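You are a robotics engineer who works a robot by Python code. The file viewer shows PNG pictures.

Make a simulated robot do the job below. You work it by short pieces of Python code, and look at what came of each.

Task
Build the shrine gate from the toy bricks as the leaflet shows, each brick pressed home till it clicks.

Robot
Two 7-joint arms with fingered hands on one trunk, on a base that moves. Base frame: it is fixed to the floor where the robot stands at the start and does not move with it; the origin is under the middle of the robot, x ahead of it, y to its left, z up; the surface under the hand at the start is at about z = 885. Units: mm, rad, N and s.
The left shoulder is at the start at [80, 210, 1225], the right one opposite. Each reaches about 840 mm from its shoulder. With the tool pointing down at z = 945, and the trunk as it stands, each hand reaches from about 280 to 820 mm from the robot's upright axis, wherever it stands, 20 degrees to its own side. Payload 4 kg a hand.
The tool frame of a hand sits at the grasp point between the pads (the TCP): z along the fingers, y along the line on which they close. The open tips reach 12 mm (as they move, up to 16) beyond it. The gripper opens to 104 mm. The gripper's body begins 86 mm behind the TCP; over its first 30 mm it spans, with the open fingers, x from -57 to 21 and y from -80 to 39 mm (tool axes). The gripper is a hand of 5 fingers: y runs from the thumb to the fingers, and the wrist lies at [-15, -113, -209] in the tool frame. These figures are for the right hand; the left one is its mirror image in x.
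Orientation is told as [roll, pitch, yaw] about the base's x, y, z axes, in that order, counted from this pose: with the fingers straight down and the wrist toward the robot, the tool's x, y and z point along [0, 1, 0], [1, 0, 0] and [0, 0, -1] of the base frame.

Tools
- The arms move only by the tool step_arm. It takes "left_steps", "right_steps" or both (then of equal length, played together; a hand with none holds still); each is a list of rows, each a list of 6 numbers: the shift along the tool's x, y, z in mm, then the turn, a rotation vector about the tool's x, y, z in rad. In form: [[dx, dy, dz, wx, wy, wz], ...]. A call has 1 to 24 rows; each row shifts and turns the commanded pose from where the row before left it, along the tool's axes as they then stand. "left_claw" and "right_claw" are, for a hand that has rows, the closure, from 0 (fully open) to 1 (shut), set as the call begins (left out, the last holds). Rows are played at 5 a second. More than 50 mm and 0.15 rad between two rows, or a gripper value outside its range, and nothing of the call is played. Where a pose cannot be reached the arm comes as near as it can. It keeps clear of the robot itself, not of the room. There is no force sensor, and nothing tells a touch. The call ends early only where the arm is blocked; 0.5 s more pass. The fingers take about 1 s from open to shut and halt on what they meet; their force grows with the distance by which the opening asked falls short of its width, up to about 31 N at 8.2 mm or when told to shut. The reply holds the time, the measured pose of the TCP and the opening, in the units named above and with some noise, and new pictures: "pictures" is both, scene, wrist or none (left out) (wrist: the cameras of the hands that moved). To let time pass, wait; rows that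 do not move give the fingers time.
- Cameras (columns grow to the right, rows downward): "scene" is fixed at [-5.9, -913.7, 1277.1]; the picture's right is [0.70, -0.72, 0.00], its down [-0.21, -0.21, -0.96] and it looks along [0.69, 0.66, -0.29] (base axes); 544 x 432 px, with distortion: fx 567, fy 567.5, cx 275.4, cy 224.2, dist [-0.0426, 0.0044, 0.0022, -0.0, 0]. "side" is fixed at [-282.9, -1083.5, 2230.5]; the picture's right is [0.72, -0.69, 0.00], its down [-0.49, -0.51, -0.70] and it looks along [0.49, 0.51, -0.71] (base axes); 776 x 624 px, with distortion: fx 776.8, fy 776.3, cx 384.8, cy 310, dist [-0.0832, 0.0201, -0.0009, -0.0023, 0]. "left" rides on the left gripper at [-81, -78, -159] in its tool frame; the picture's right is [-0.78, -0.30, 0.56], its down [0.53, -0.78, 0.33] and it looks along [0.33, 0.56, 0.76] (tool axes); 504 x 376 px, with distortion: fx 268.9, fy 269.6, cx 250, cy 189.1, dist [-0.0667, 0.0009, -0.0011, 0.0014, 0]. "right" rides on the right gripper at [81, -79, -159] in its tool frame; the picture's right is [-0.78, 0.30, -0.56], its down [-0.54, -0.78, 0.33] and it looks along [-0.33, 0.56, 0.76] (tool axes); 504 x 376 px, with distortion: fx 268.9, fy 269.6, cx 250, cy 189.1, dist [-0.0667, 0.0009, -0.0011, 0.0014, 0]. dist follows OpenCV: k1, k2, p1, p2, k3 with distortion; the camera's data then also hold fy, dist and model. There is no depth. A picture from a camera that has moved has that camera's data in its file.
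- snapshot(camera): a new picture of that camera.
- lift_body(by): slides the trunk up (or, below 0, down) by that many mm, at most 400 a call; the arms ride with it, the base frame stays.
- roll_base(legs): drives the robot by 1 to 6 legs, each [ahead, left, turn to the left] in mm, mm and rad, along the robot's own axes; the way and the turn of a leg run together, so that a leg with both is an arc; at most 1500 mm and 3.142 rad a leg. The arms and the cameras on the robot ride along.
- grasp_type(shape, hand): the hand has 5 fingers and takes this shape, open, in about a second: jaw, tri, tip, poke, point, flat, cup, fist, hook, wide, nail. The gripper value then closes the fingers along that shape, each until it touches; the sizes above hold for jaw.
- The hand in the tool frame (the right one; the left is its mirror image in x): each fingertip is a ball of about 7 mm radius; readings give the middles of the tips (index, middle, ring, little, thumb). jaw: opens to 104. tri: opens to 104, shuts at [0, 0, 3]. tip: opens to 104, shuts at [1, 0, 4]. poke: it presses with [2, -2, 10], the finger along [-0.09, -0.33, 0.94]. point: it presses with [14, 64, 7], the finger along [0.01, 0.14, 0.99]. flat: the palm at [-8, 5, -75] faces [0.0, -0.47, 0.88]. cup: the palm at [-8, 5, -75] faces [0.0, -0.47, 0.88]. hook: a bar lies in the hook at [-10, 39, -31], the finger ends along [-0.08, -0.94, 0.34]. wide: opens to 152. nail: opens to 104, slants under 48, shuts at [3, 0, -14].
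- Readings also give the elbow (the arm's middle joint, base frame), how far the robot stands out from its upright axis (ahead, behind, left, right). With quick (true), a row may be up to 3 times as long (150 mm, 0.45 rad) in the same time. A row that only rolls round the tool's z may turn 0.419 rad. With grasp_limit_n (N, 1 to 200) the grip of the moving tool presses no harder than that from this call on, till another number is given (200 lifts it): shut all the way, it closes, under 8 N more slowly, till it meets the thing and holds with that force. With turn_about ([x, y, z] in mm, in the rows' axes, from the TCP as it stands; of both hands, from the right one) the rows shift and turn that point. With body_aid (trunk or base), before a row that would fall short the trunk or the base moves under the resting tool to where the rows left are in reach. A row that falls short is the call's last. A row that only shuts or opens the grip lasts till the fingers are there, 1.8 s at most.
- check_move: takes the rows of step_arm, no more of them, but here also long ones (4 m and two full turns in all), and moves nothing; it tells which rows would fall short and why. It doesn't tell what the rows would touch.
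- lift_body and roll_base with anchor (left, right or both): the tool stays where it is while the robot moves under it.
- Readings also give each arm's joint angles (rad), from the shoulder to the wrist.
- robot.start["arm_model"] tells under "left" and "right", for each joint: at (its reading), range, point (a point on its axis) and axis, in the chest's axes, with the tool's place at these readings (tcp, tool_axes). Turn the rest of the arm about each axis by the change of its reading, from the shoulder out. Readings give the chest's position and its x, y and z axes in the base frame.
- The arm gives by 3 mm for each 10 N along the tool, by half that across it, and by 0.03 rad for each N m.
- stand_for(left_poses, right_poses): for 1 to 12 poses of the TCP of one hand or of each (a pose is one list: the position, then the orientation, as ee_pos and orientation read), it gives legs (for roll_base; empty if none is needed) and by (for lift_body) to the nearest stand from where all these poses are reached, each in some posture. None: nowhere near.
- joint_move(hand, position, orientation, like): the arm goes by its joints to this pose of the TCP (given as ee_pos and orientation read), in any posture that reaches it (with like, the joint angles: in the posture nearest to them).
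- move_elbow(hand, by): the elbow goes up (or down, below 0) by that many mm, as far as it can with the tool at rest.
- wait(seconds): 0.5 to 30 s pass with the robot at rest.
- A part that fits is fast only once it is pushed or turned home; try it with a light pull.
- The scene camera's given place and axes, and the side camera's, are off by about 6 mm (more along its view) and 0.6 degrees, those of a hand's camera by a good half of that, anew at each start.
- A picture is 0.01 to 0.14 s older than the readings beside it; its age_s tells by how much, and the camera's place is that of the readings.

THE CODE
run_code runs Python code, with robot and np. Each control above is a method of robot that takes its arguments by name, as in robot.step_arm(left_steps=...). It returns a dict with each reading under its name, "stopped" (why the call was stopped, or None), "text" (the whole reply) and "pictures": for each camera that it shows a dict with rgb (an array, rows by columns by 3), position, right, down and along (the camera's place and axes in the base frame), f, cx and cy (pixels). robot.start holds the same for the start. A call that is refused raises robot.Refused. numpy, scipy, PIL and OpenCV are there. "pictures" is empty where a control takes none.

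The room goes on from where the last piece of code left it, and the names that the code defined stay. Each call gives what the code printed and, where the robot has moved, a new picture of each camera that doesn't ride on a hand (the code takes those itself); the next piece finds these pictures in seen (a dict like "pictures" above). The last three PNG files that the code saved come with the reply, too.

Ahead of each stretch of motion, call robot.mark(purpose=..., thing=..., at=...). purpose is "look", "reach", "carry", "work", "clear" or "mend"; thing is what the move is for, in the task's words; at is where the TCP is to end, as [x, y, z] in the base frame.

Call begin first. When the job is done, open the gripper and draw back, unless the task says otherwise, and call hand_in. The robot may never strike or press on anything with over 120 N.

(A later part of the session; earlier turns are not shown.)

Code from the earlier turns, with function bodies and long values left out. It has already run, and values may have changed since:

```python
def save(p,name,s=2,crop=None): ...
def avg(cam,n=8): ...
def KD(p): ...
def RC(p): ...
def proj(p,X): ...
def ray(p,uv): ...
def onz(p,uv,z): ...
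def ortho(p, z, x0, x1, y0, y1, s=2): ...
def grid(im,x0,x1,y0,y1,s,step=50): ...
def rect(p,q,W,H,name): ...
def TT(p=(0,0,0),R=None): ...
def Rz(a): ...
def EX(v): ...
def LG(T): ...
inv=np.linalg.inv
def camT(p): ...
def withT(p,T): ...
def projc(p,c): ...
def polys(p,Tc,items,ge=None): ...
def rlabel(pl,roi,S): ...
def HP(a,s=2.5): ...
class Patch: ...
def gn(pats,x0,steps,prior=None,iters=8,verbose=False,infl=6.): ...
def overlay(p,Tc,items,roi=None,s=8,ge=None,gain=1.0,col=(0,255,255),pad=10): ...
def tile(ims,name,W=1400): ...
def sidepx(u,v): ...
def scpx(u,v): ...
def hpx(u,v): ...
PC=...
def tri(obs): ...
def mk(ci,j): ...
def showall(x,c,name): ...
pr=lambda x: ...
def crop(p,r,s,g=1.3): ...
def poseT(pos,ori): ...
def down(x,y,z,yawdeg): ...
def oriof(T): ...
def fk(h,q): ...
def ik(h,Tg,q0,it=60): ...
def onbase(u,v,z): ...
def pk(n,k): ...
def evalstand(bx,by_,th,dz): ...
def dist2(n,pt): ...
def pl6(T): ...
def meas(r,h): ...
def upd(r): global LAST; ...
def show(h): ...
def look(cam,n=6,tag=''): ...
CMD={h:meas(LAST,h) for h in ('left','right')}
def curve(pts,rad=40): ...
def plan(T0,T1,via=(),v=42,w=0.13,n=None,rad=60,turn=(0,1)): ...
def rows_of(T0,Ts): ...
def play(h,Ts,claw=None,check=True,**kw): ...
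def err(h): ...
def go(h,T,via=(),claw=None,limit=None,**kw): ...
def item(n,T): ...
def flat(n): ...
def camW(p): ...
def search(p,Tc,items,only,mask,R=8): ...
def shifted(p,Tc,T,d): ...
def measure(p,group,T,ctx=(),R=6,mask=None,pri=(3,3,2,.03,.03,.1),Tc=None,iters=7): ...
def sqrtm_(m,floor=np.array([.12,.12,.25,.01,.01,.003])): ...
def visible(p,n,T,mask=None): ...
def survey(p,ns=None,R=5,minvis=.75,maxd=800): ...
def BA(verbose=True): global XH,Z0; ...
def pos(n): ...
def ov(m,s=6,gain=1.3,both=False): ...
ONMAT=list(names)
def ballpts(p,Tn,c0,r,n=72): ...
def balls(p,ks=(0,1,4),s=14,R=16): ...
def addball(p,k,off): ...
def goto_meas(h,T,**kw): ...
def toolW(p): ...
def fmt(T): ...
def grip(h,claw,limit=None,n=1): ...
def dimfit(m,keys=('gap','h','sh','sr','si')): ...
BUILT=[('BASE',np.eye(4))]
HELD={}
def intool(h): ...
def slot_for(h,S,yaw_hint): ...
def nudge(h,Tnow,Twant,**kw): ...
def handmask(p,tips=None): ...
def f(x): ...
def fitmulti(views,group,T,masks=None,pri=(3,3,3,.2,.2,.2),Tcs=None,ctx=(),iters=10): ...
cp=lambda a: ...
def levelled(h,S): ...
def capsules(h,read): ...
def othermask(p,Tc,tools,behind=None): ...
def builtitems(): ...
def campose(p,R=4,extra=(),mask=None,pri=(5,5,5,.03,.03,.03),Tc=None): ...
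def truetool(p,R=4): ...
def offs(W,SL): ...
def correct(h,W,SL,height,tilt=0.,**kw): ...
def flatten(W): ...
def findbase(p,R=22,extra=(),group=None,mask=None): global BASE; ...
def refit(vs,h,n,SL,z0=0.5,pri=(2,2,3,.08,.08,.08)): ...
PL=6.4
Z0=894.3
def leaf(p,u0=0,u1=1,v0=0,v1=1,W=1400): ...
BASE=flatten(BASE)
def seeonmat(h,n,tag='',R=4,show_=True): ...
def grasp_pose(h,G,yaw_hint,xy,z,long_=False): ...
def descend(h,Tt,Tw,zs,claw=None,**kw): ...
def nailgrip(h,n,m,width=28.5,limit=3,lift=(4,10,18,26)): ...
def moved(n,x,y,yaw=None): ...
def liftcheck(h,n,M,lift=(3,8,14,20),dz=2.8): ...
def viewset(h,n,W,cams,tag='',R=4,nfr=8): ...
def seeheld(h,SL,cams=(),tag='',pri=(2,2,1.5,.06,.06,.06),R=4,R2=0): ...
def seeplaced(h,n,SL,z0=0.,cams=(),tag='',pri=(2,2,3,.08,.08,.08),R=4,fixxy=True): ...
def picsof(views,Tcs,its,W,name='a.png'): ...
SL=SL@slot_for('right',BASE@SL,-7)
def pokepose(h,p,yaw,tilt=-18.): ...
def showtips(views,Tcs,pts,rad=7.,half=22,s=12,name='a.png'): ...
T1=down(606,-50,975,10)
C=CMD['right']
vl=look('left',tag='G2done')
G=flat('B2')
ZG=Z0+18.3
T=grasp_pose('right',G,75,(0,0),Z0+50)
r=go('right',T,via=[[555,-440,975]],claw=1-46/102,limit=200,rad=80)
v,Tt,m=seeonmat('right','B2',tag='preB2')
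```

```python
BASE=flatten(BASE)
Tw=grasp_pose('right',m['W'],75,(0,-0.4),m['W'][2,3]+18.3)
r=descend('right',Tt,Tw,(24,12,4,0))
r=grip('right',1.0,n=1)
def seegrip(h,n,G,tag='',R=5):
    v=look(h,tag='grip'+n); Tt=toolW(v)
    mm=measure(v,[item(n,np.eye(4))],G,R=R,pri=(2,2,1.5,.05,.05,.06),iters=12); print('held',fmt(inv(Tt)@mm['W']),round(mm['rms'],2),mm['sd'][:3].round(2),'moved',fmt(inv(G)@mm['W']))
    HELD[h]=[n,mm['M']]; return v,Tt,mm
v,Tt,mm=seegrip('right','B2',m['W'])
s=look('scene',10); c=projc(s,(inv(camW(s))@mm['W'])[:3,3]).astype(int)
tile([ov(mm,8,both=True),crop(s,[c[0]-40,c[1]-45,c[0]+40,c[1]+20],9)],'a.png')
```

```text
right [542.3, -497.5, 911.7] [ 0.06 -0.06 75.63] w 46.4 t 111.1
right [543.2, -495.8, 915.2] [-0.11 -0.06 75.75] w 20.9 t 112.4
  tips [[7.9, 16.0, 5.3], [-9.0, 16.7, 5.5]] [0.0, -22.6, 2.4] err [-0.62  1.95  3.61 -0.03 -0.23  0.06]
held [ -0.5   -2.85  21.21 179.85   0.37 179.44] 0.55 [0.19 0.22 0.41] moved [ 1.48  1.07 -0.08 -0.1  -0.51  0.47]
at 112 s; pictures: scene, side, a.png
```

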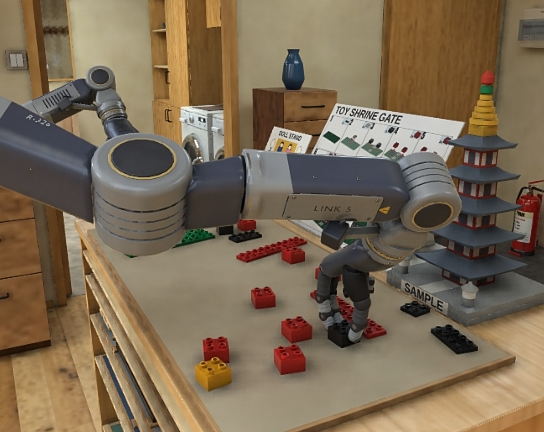

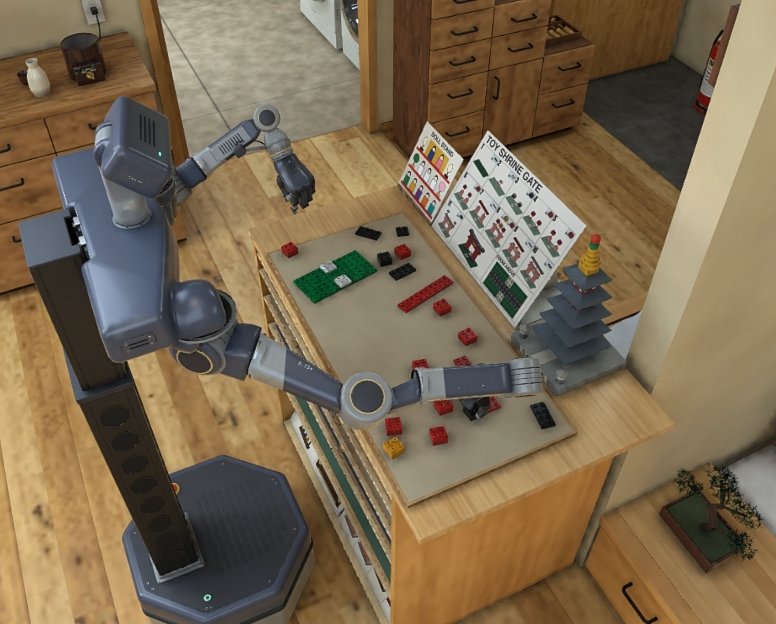

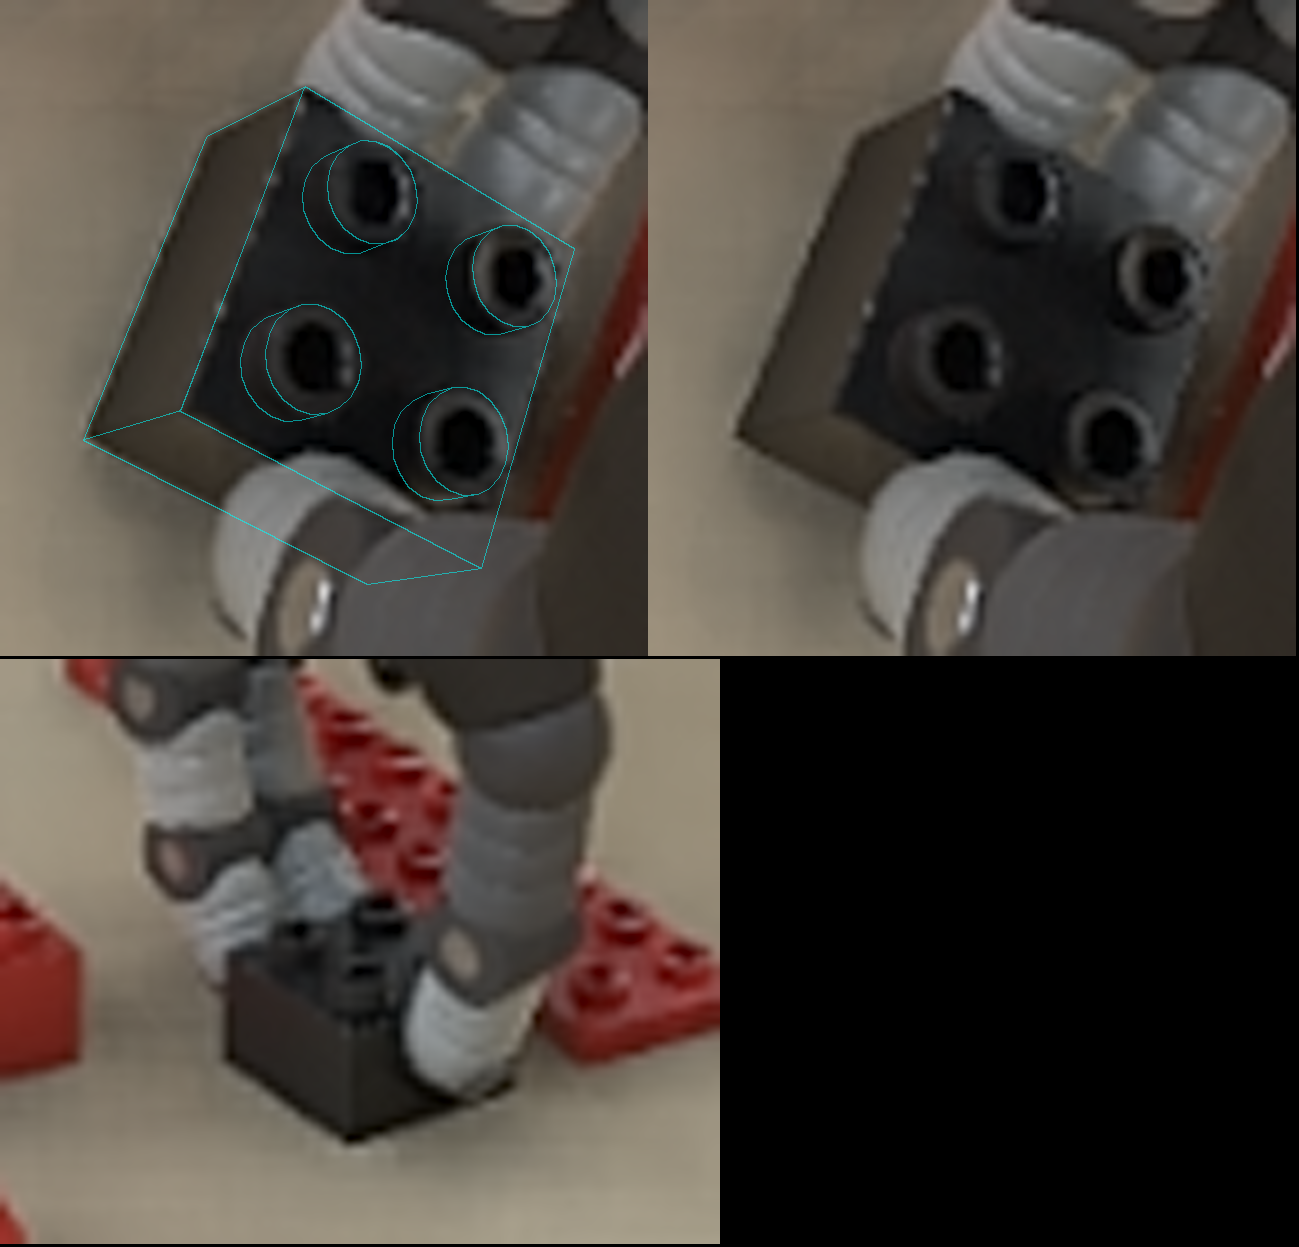

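```python
SL=TT([-48,0,PL]); S=BASE@SL
robot.mark(purpose='carry',thing='black brick',at=[float(S[0,3]),float(S[1,3]),float(S[2,3]+21)])
C=CMD['right']; r=play('right',[TT(C[:3,3]+[0,0,z],C[:3,:3]) for z in (4,10,20,28)]); show('right'); print(r['right_fingertips'],err('right'))
v=look('right',tag='liftB2'); Tt=toolW(v)
mm=measure(v,[item('B2',np.eye(4))],camW(v)@HELD['right'][1],R=8,pri=(2,2,3,.1,.1,.1),iters=12); print('held',fmt(inv(Tt)@mm['W']),round(mm['rms'],2),mm['sd'][:3].round(2))
s=look('scene',10); c=projc(s,(inv(camW(s))@mm['W'])[:3,3]).astype(int)
tile([ov(mm,8,both=True),crop(s,[c[0]-40,c[1]-45,c[0]+40,c[1]+30],9)],'a.png')
```

```text
right [542.9, -496.6, 939.9] [ 0.06 -0.06 75.75] w 11.8 t 113.7
[[10.2, 11.2, 5.2], [-12.1, 13.6, 3.5], [-24.7, -7.0, -62.5], [-36.5, -6.9, -68.2], [0.4, -21.8, 2.9]] [-0.92  1.15  0.31  0.01 -0.07  0.06]
held [  -0.6    -5.19   21.09  178.32    2.16 -176.49] 0.41 [0.15 0.13 0.28]
at 114 s; pictures: scene, side, a.png
```

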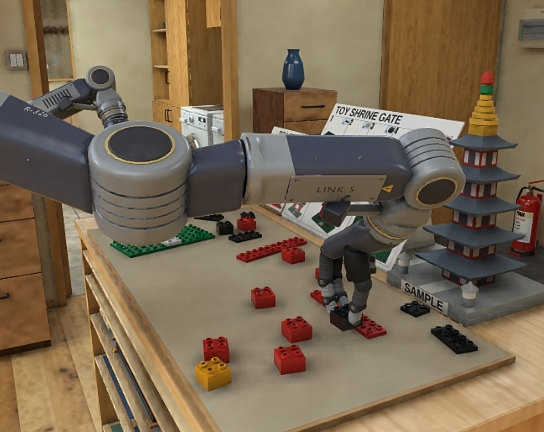

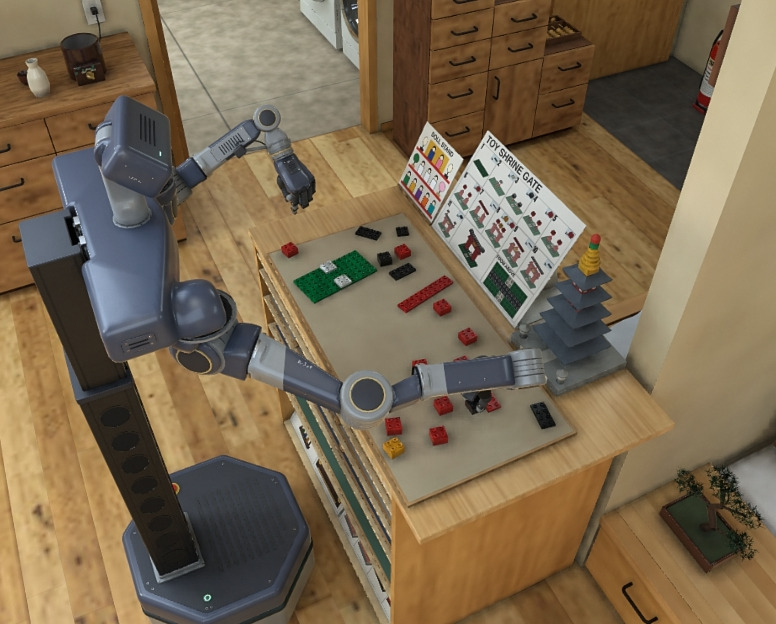

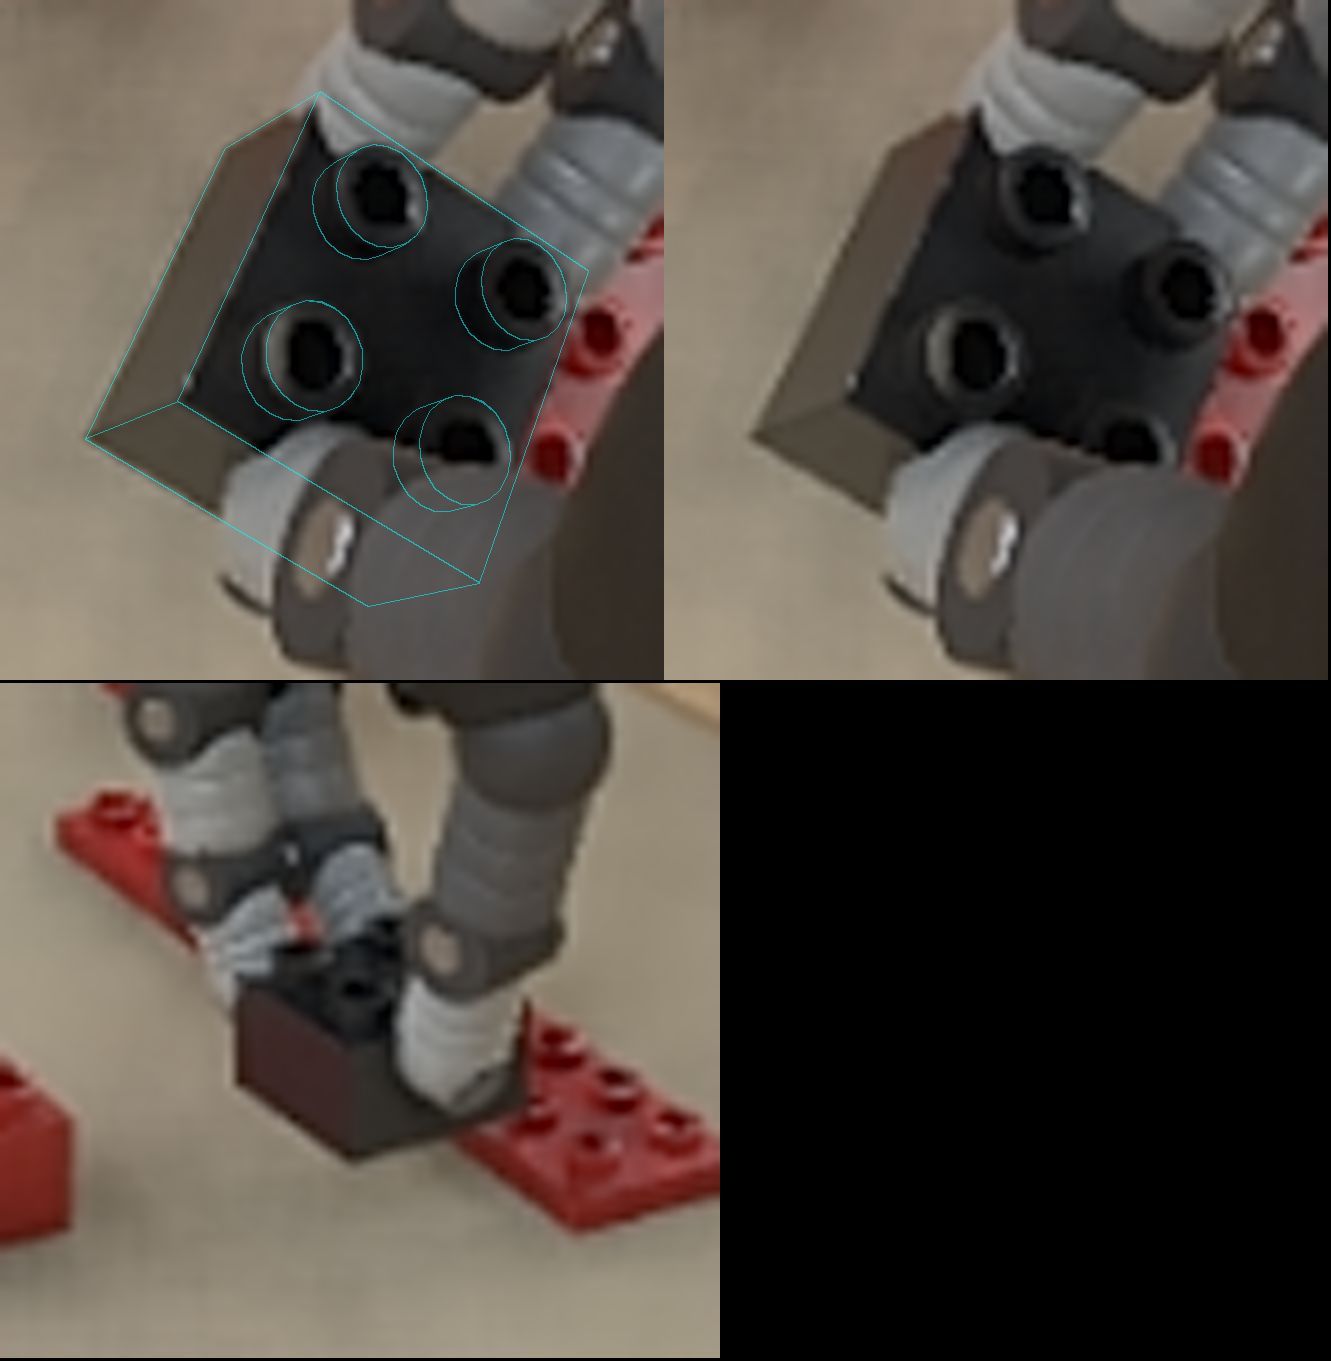

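```python
C=CMD['right']; r=play('right',[TT(C[:3,3]+[0,0,z],C[:3,:3]) for z in (3,7,10)],claw=1.0,grasp_limit_n=12); show('right'); print(r['right_fingertips'],err('right'))
v=look('right',tag='liftB2'); Tt=toolW(v)
mm=measure(v,[item('B2',np.eye(4))],camW(v)@mm['M'],R=6,pri=(2,2,3,.1,.1,.1),iters=12); print('held',fmt(inv(Tt)@mm['W']),round(mm['rms'],2),mm['sd'][:3].round(2))
s=look('scene',10); c=projc(s,(inv(camW(s))@mm['W'])[:3,3]).astype(int)
tile([ov(mm,8,both=True),crop(s,[c[0]-40,c[1]-45,c[0]+40,c[1]+30],9)],'a.png')
```

```text
right [541.4, -497.1, 950.1] [-0.06 -0.06 75.63] w 14.9 t 114.8
[[9.0, 12.0, 4.6], [-8.3, 13.7, 4.3], [-24.7, -4.5, -66.3], [-35.8, -5.5, -71.1], [-1.7, -22.1, 2.7]] [-2.42  0.65  0.51 -0.02 -0.18 -0.05]
held [ -1.6   -5.09  21.27 178.84   0.2  173.14] 0.44 [0.13 0.2  0.24]
at 115 s; pictures: scene, side, a.png
```

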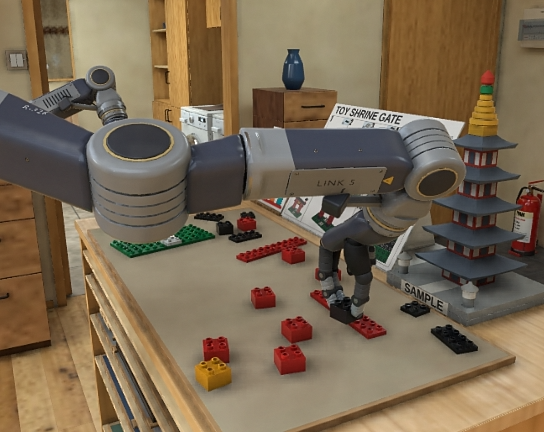

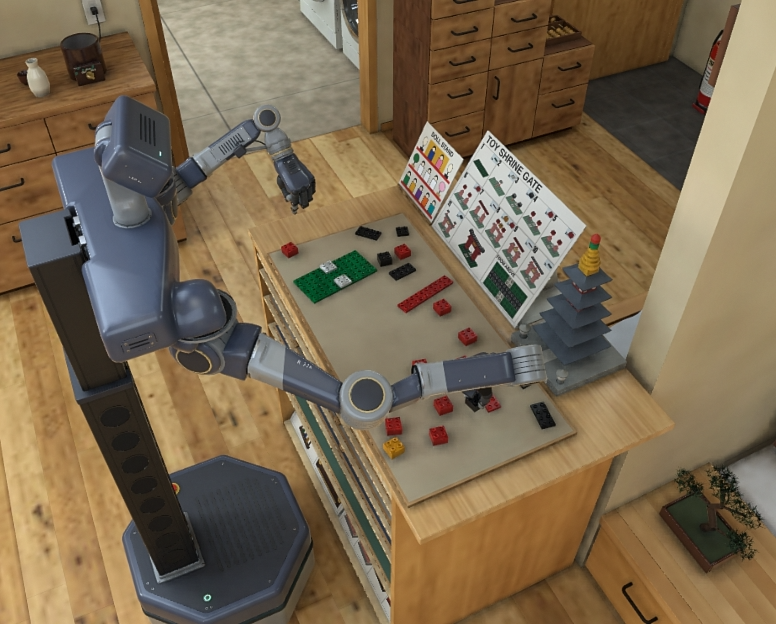

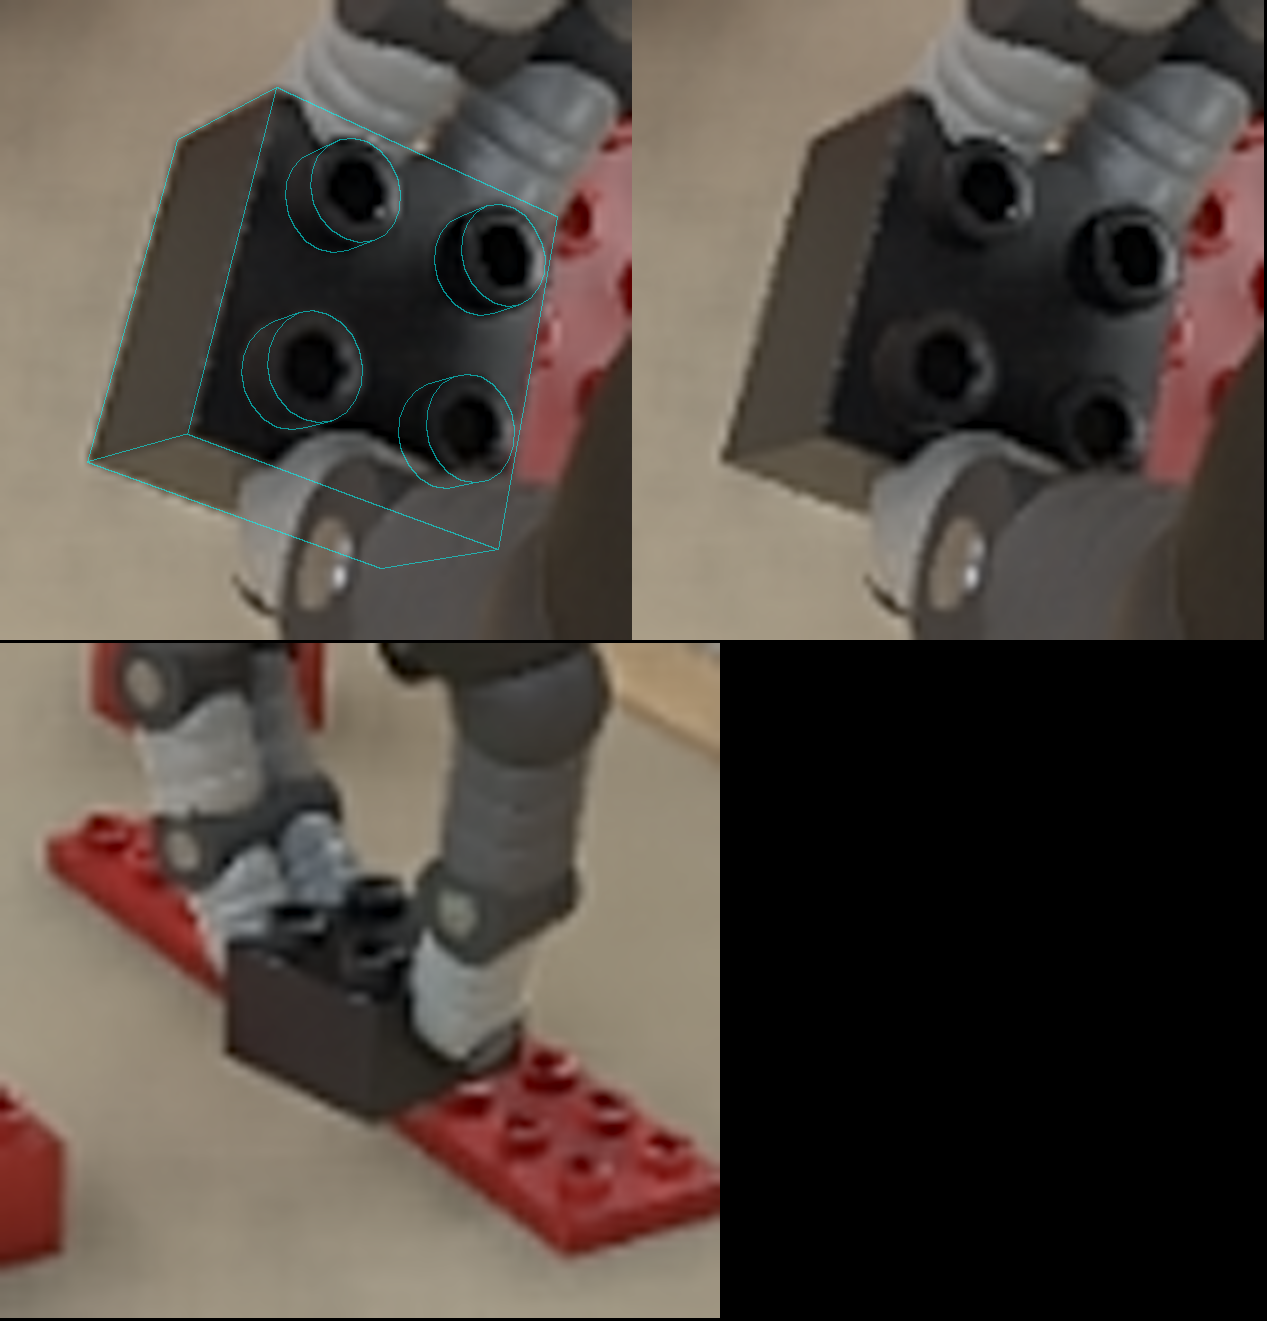

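```python
def seeinhand(h,R=6,tag='',sc=True):
    n=HELD[h][0]; v=look(h,tag=tag); Tt=toolW(v)
    mm=measure(v,[item(n,np.eye(4))],camW(v)@HELD[h][1],R=R,pri=(2,2,3,.1,.1,.1),iters=12); print('held',fmt(inv(Tt)@mm['W']),round(mm['rms'],2),mm['sd'][:3].round(2))
    HELD[h][1]=mm['M']; k=1 if PC[n][0]<5 else 2
    s=look('scene',10); c=projc(s,(inv(camW(s))@mm['W'])[:3,3]).astype(int)
    tile([ov(mm,8 if PC[n][0]<3 else 5 if k==1 else 3,both=True),crop(s,[max(0,c[0]-40*k),c[1]-45,c[0]+40*k,c[1]+30],9//k)],'a.png'); return v,Tt,mm
HELD['right'][1]=mm['M']
C=CMD['right']; r=play('right',[TT(C[:3,3]+[0,0,z],C[:3,:3]) for z in (1,3,5,6)],claw=1.0,grasp_limit_n=4); show('right'); print(r['right_fingertips'],err('right'))
v,Tt,mm=seeinhand('right')
```

```text
right [542.3, -497.2, 956.8] [-0.06 -0.06 75.75] w 16.2 t 116.0
[[9.4, 13.1, 3.5], [-8.6, 13.8, 4.1], [-25.3, -5.1, -63.7], [-37.4, -6.4, -69.8], [0.3, -22.5, 3.2]] [-1.52  0.55  1.21 -0.02 -0.18  0.06]
held [ -0.46  -5.24  21.59 178.99   0.08 177.83] 0.39 [0.13 0.16 0.23]
at 116 s; pictures: scene, side, a.png
```

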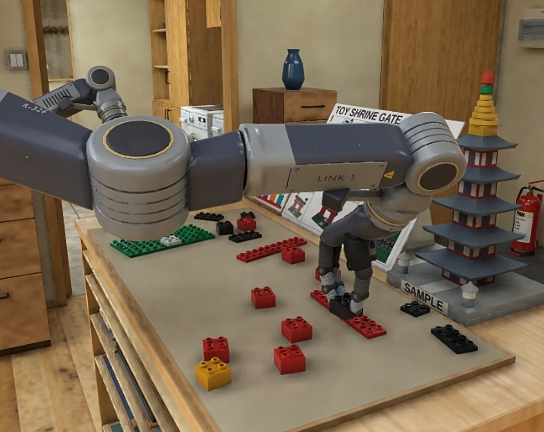

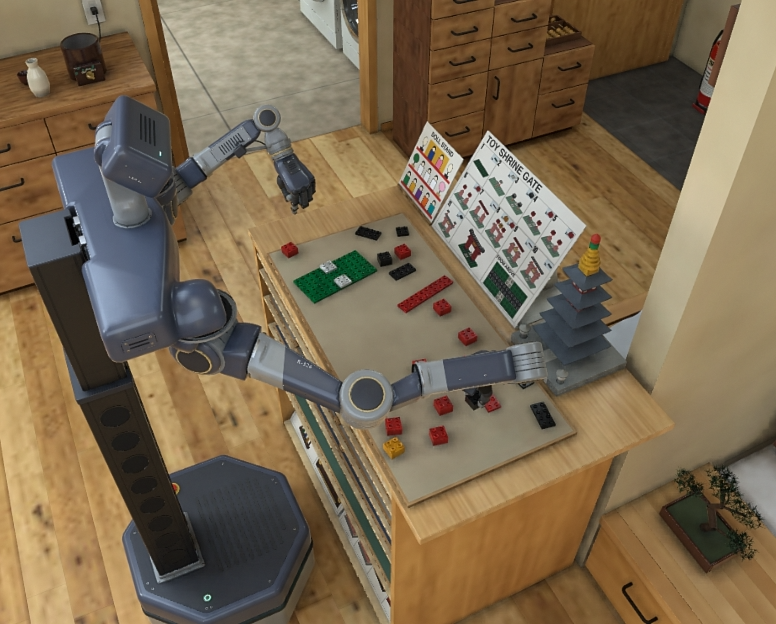

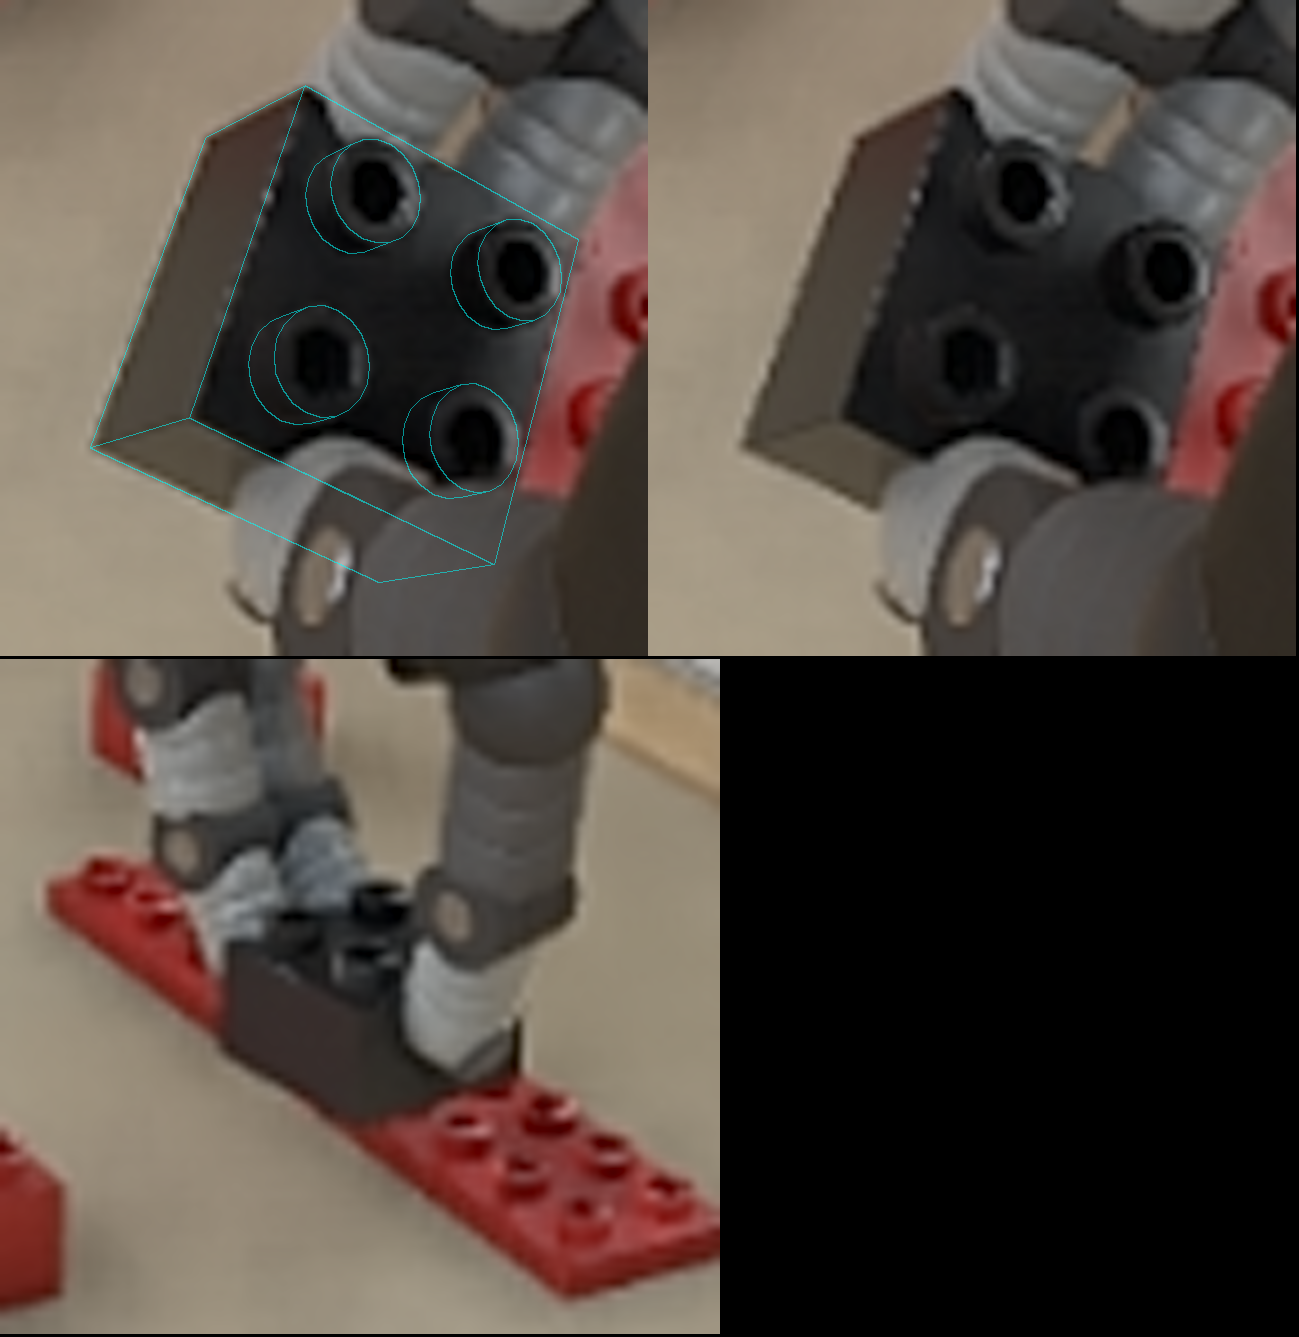

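```python
ONMAT.remove('B2')
SL=TT([-48,0,PL]); SL=SL@slot_for('right',BASE@SL,83)
T=levelled('right',BASE@TT([0,0,13])@SL); print(fmt(T))
r=go('right',T,via=[[T[0,3]-1,T[1,3]-25,962]],v=40,rad=40); print(r['right_fingertips'])
W,Tt,views,Tcs=seeheld('right',SL,cams=('left',),tag='B2h',R2=6)
```

```text
[565.    34.55 935.79 180.     0.   170.85]
right [563.1, 34.8, 937.0] [ 0.06 -0.17 80.73] w 16.2 t 120.3
  meas-cmd [-1.9   0.25  1.21  0.18  0.03 -0.12]
[[9.4, 13.1, 3.5], [-8.6, 13.8, 4.1], [-25.3, -4.4, -63.1], [-36.8, -5.8, -68.2], [0.3, -22.5, 3.2]]
predicted [-3.14  0.98 13.7  -0.63 -0.19 -0.07] basefit [0.66, 0.35]
seen [-3.19  0.35 14.88 -0.7  -1.01 -0.39] [0.24 0.29 0.35] [0.49, 0.69] in tool [ -0.44  -5.86  20.41 178.93   0.9  178.14]
true-cmd [-3.05  1.22  0.73]
at 120 s; pictures: scene, side, a.png
```

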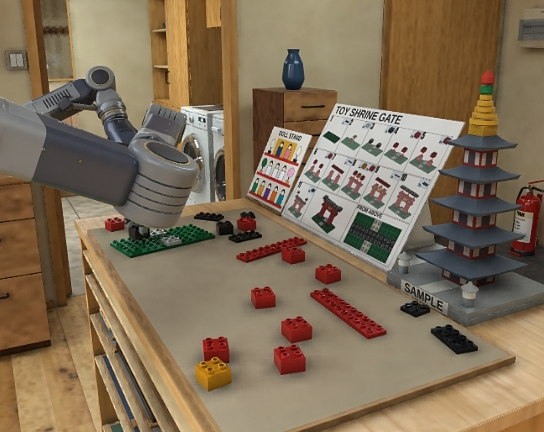

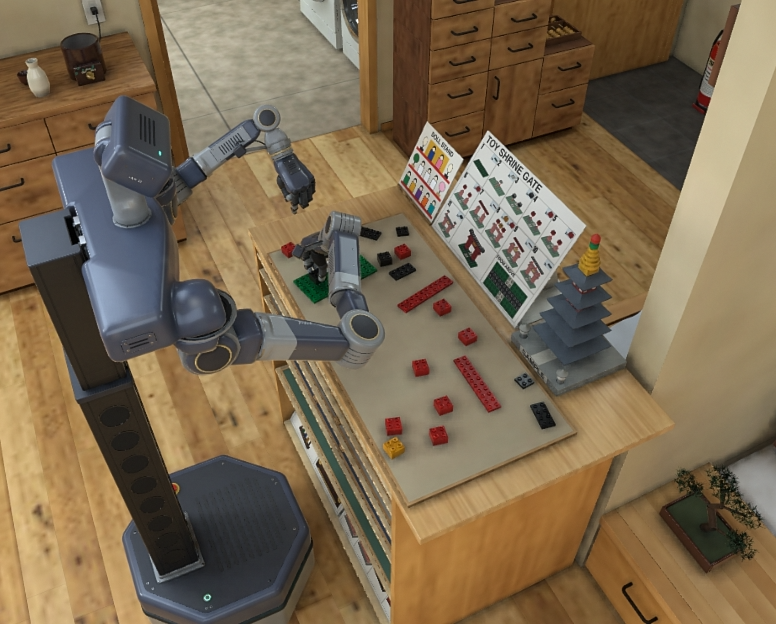

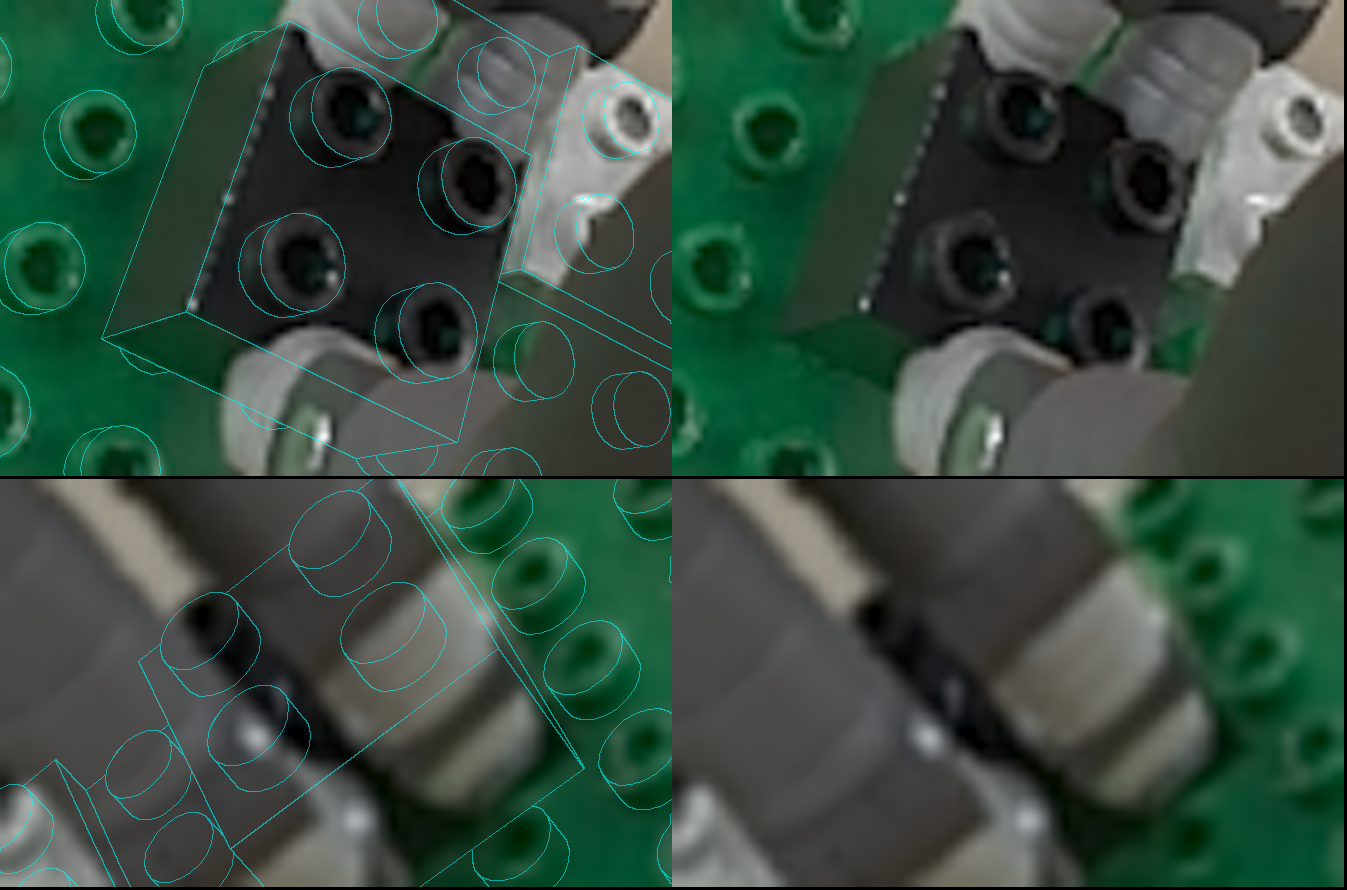

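```python
HELD['right'][1]=mm['M']
Wp=Tcs[0]@HELD['right'][1]; print(offs(Wp,SL))
W1,sd,rm=fitmulti(views[:1],[item('B2',np.eye(4))],Wp,Tcs=Tcs[:1],ctx=builtitems(),pri=(1,1,.5,.02,.02,.03)); print(offs(W1,SL),sd.round(2),rm)
Tn=correct('right',Wp,SL,5.6)
r=play('right',[TT(Tn[:3,3]+[0,0,z],Tn[:3,:3]) for z in (5,1.5,0)]); show('right'); print(r['right_fingertips'])
M0=HELD['right'][1].copy()
W,Tt,views,Tcs=seeheld('right',SL,cams=(),tag='B2h2',pri=(1,1,.5,.02,.02,.03))
```

```text
[-3.14  0.98 13.7  -0.63 -0.19 -0.07]
[-2.6   0.8  13.85 -0.6  -0.98 -0.45] [0.24 0.26 0.34 0.01 0.01 0.01] [0.49]
right [566.0, 34.4, 929.5] [ 0.06 -0.06 80.73] w 16.2 t 121.2
[[9.4, 13.1, 3.5], [-8.6, 13.8, 4.1], [-25.3, -4.4, -63.1], [-36.8, -5.8, -68.2], [0.3, -22.5, 3.2]]
predicted [ 0.33 -0.09  6.37 -0.55 -0.14 -0.06] basefit [0.64]
seen [ 0.57 -0.14  7.09  0.3  -0.96 -0.56] [0.22 0.27 0.32] [0.48] in tool [ -0.71  -5.28  20.88 179.84   0.91 178.33]
true-cmd [-2.72  1.05  1.51]
at 121 s; pictures: scene, side, a.png
```

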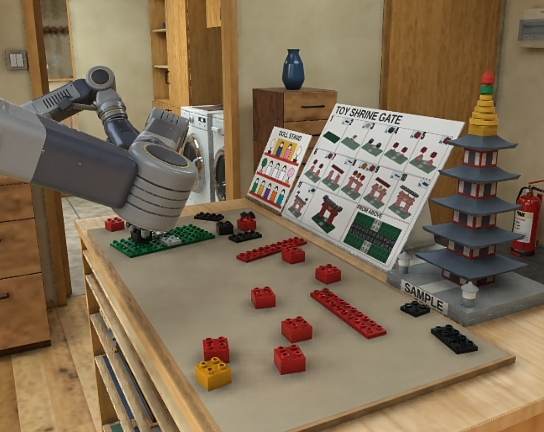

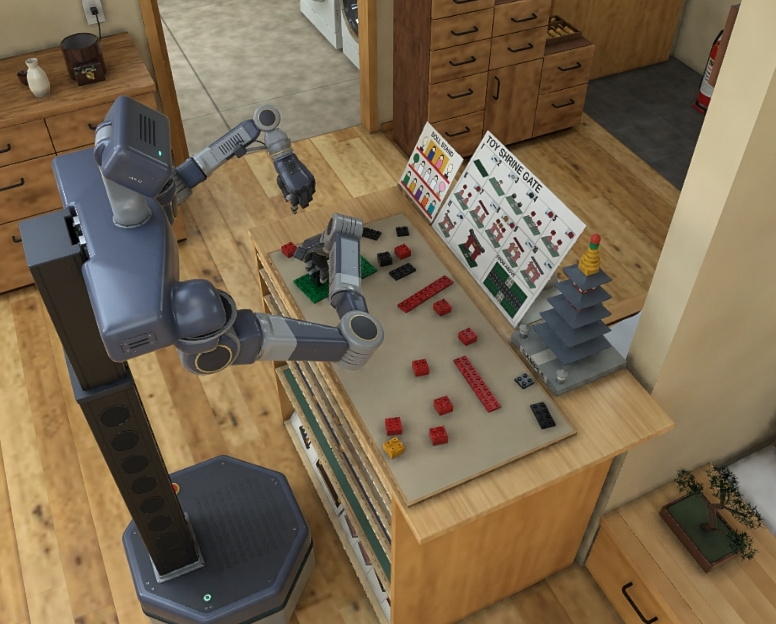

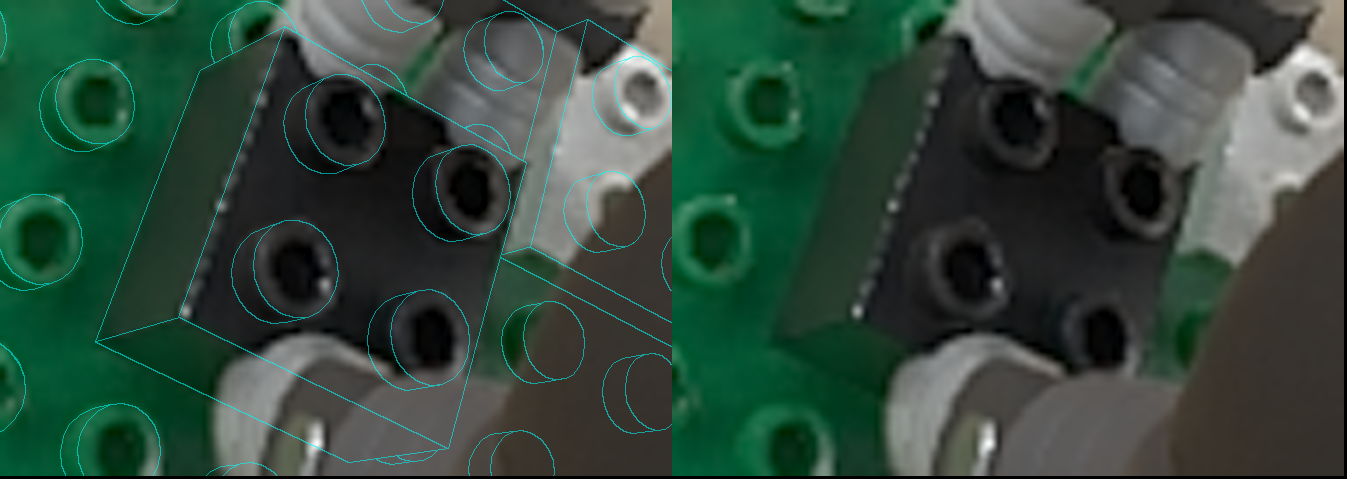

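```python
HELD['right'][1]=M0
C=CMD['right']; P0=TT(C[:3,3]+BASE[:3,:3]@[-0.3,0.1,0],C[:3,:3])
robot.mark(purpose='work',thing='press the black brick home',at=[float(x) for x in P0[:3,3]+[0,0,-16]])
r=play('right',[TT(P0[:3,3]+[0,0,z],P0[:3,:3]) for z in (-2,-4,-6.5,-9)]); show('right'); print(r['right_fingertips'],err('right'))
W,Tt,views,Tcs=seeplaced('right','B2',SL,z0=2,cams=(),tag='B2p1'); print('in tool',fmt(inv(Tt)@W))
```

```text
right [566.9, 36.0, 922.1] [-0.17 -0.11 80.67] w 17.4 t 122.4
[[9.4, 12.7, 4.9], [-8.4, 14.9, 3.7], [-25.3, -4.4, -63.1], [-36.8, -5.8, -68.2], [0.3, -22.5, 3.2]] [-0.81  2.67  3.41  0.09 -0.19 -0.25]
seen [ 0.65 -0.09  2.53 -0.91 -3.42 -0.47] [0.14 0.23 0.01] [0.5] basefit [0.65]
   right [ 2.67 -0.5  -2.05] 0.02 [0.52]
true-cmd [-2.38  1.28  3.02]
in tool [ -0.72  -5.62  17.94 178.47   3.23 178.47]
at 122 s; pictures: scene, side, a.png
```

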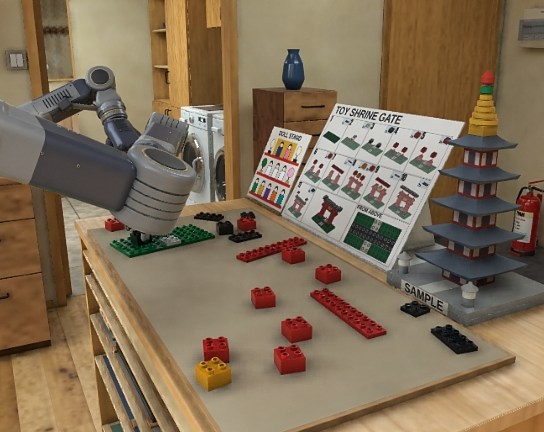

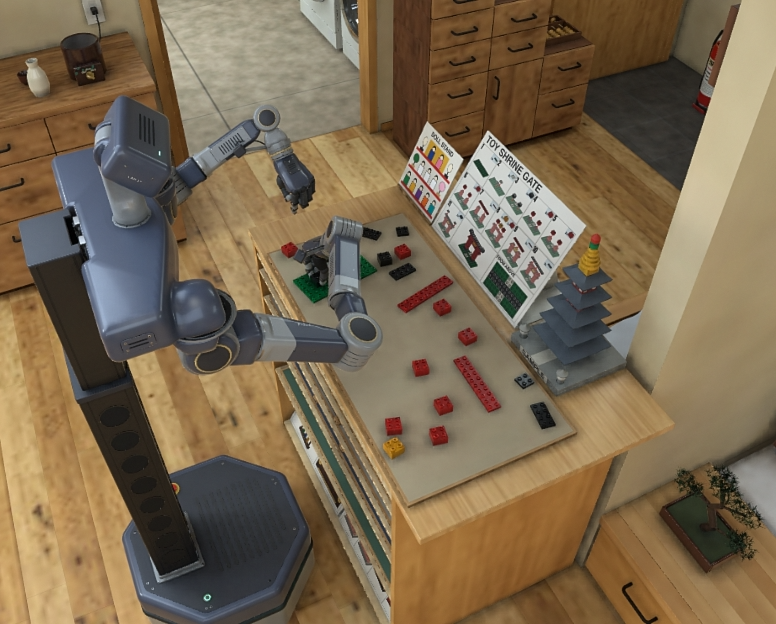

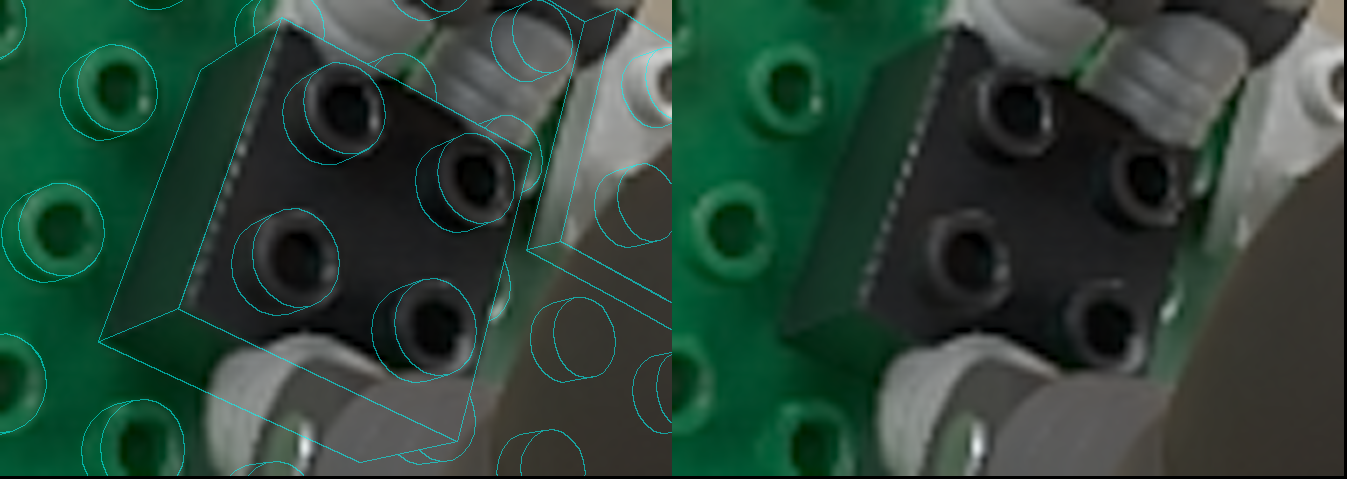

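```python
SLB2=SL.copy(); C=CMD['right']
robot.mark(purpose='clear',thing='black brick',at=[float(C[0,3]),float(C[1,3]),960.])
r=play('right',[TT(C[:3,3]+[0,0,z],C[:3,:3]) for z in (2,3)],claw=1-44/102,check=False); show('right'); print(r['right_fingertips']); HELD.pop('right')
G=flat('B1'); T=grasp_pose('right',G,62,(0,0),Z0+50); T[:3,3]+=[2,-1,0]
robot.mark(purpose='reach',thing='second black brick',at=[float(T[0,3]),float(T[1,3]),Z0+15.5])
C=CMD['right']; r=go('right',T,via=[[C[0,3],C[1,3],968],[T[0,3]-30,T[1,3]+8,962]],rad=22,v=36); print(r['right_fingertips'],r['right_elbow'])
vl=look('left',tag='B2rel'); mb=findbase(vl,R=8)
v,Tt,m=seeonmat('right','B1',tag='preB1'); BASE=flatten(BASE)
W,_,views,Tcs=seeplaced('left','B2',SLB2,z0=2.6,cams=(),tag='B2rel')
tile([ov(m,8,both=True),crop(v,[0,0,504,376],2)],'b.png')
```

```text
right [566.8, 33.5, 921.5] [-0.06  0.06 80.84] w 43.7 t 123.4
[[9.3, 29.4, 4.2], [-8.5, 28.7, 4.1], [-24.7, -7.2, -56.2], [-36.1, -7.4, -61.8], [0.5, -32.3, 2.7]]
right [741.1, -20.7, 946.6] [ 0.29  0.11 62.74] w 45.5 t 126.3
  meas-cmd [-2.2   1.45  1.81  0.03  0.31  0.13]
[[9.3, 30.2, 4.4], [-8.2, 29.5, 4.3], [-25.4, -6.3, -54.2], [-36.1, -7.4, -61.8], [-0.8, -30.4, 3.0]] [412.4, -218.1, 1166.8]
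BASE [612.19  25.27 896.07   0.12  -0.28  -7.46] 0.39
B1 [741.09 -21.26 894.63  -0.    -0.02 -27.33] 0.67 in tool [  -0.44   -0.34   52.58 -179.98    0.03 -179.85] true-cmd [-2.43  1.4   2.42] [('R1', 2.6), ('B1', 1.7), ('K4a', 1.6), ('K4b', 2.6)]
seen [-0.22  1.82  4.22 -0.58 -2.5   0.65] [0.17 0.6  0.45] [0.44] basefit [0.37]
   left [ 2.68 -0.62 -2.21] 0.24 [0.44]
true-cmd [-0.    1.08  0.87]
at 126 s; pictures: scene, side, a.png, b.png
```

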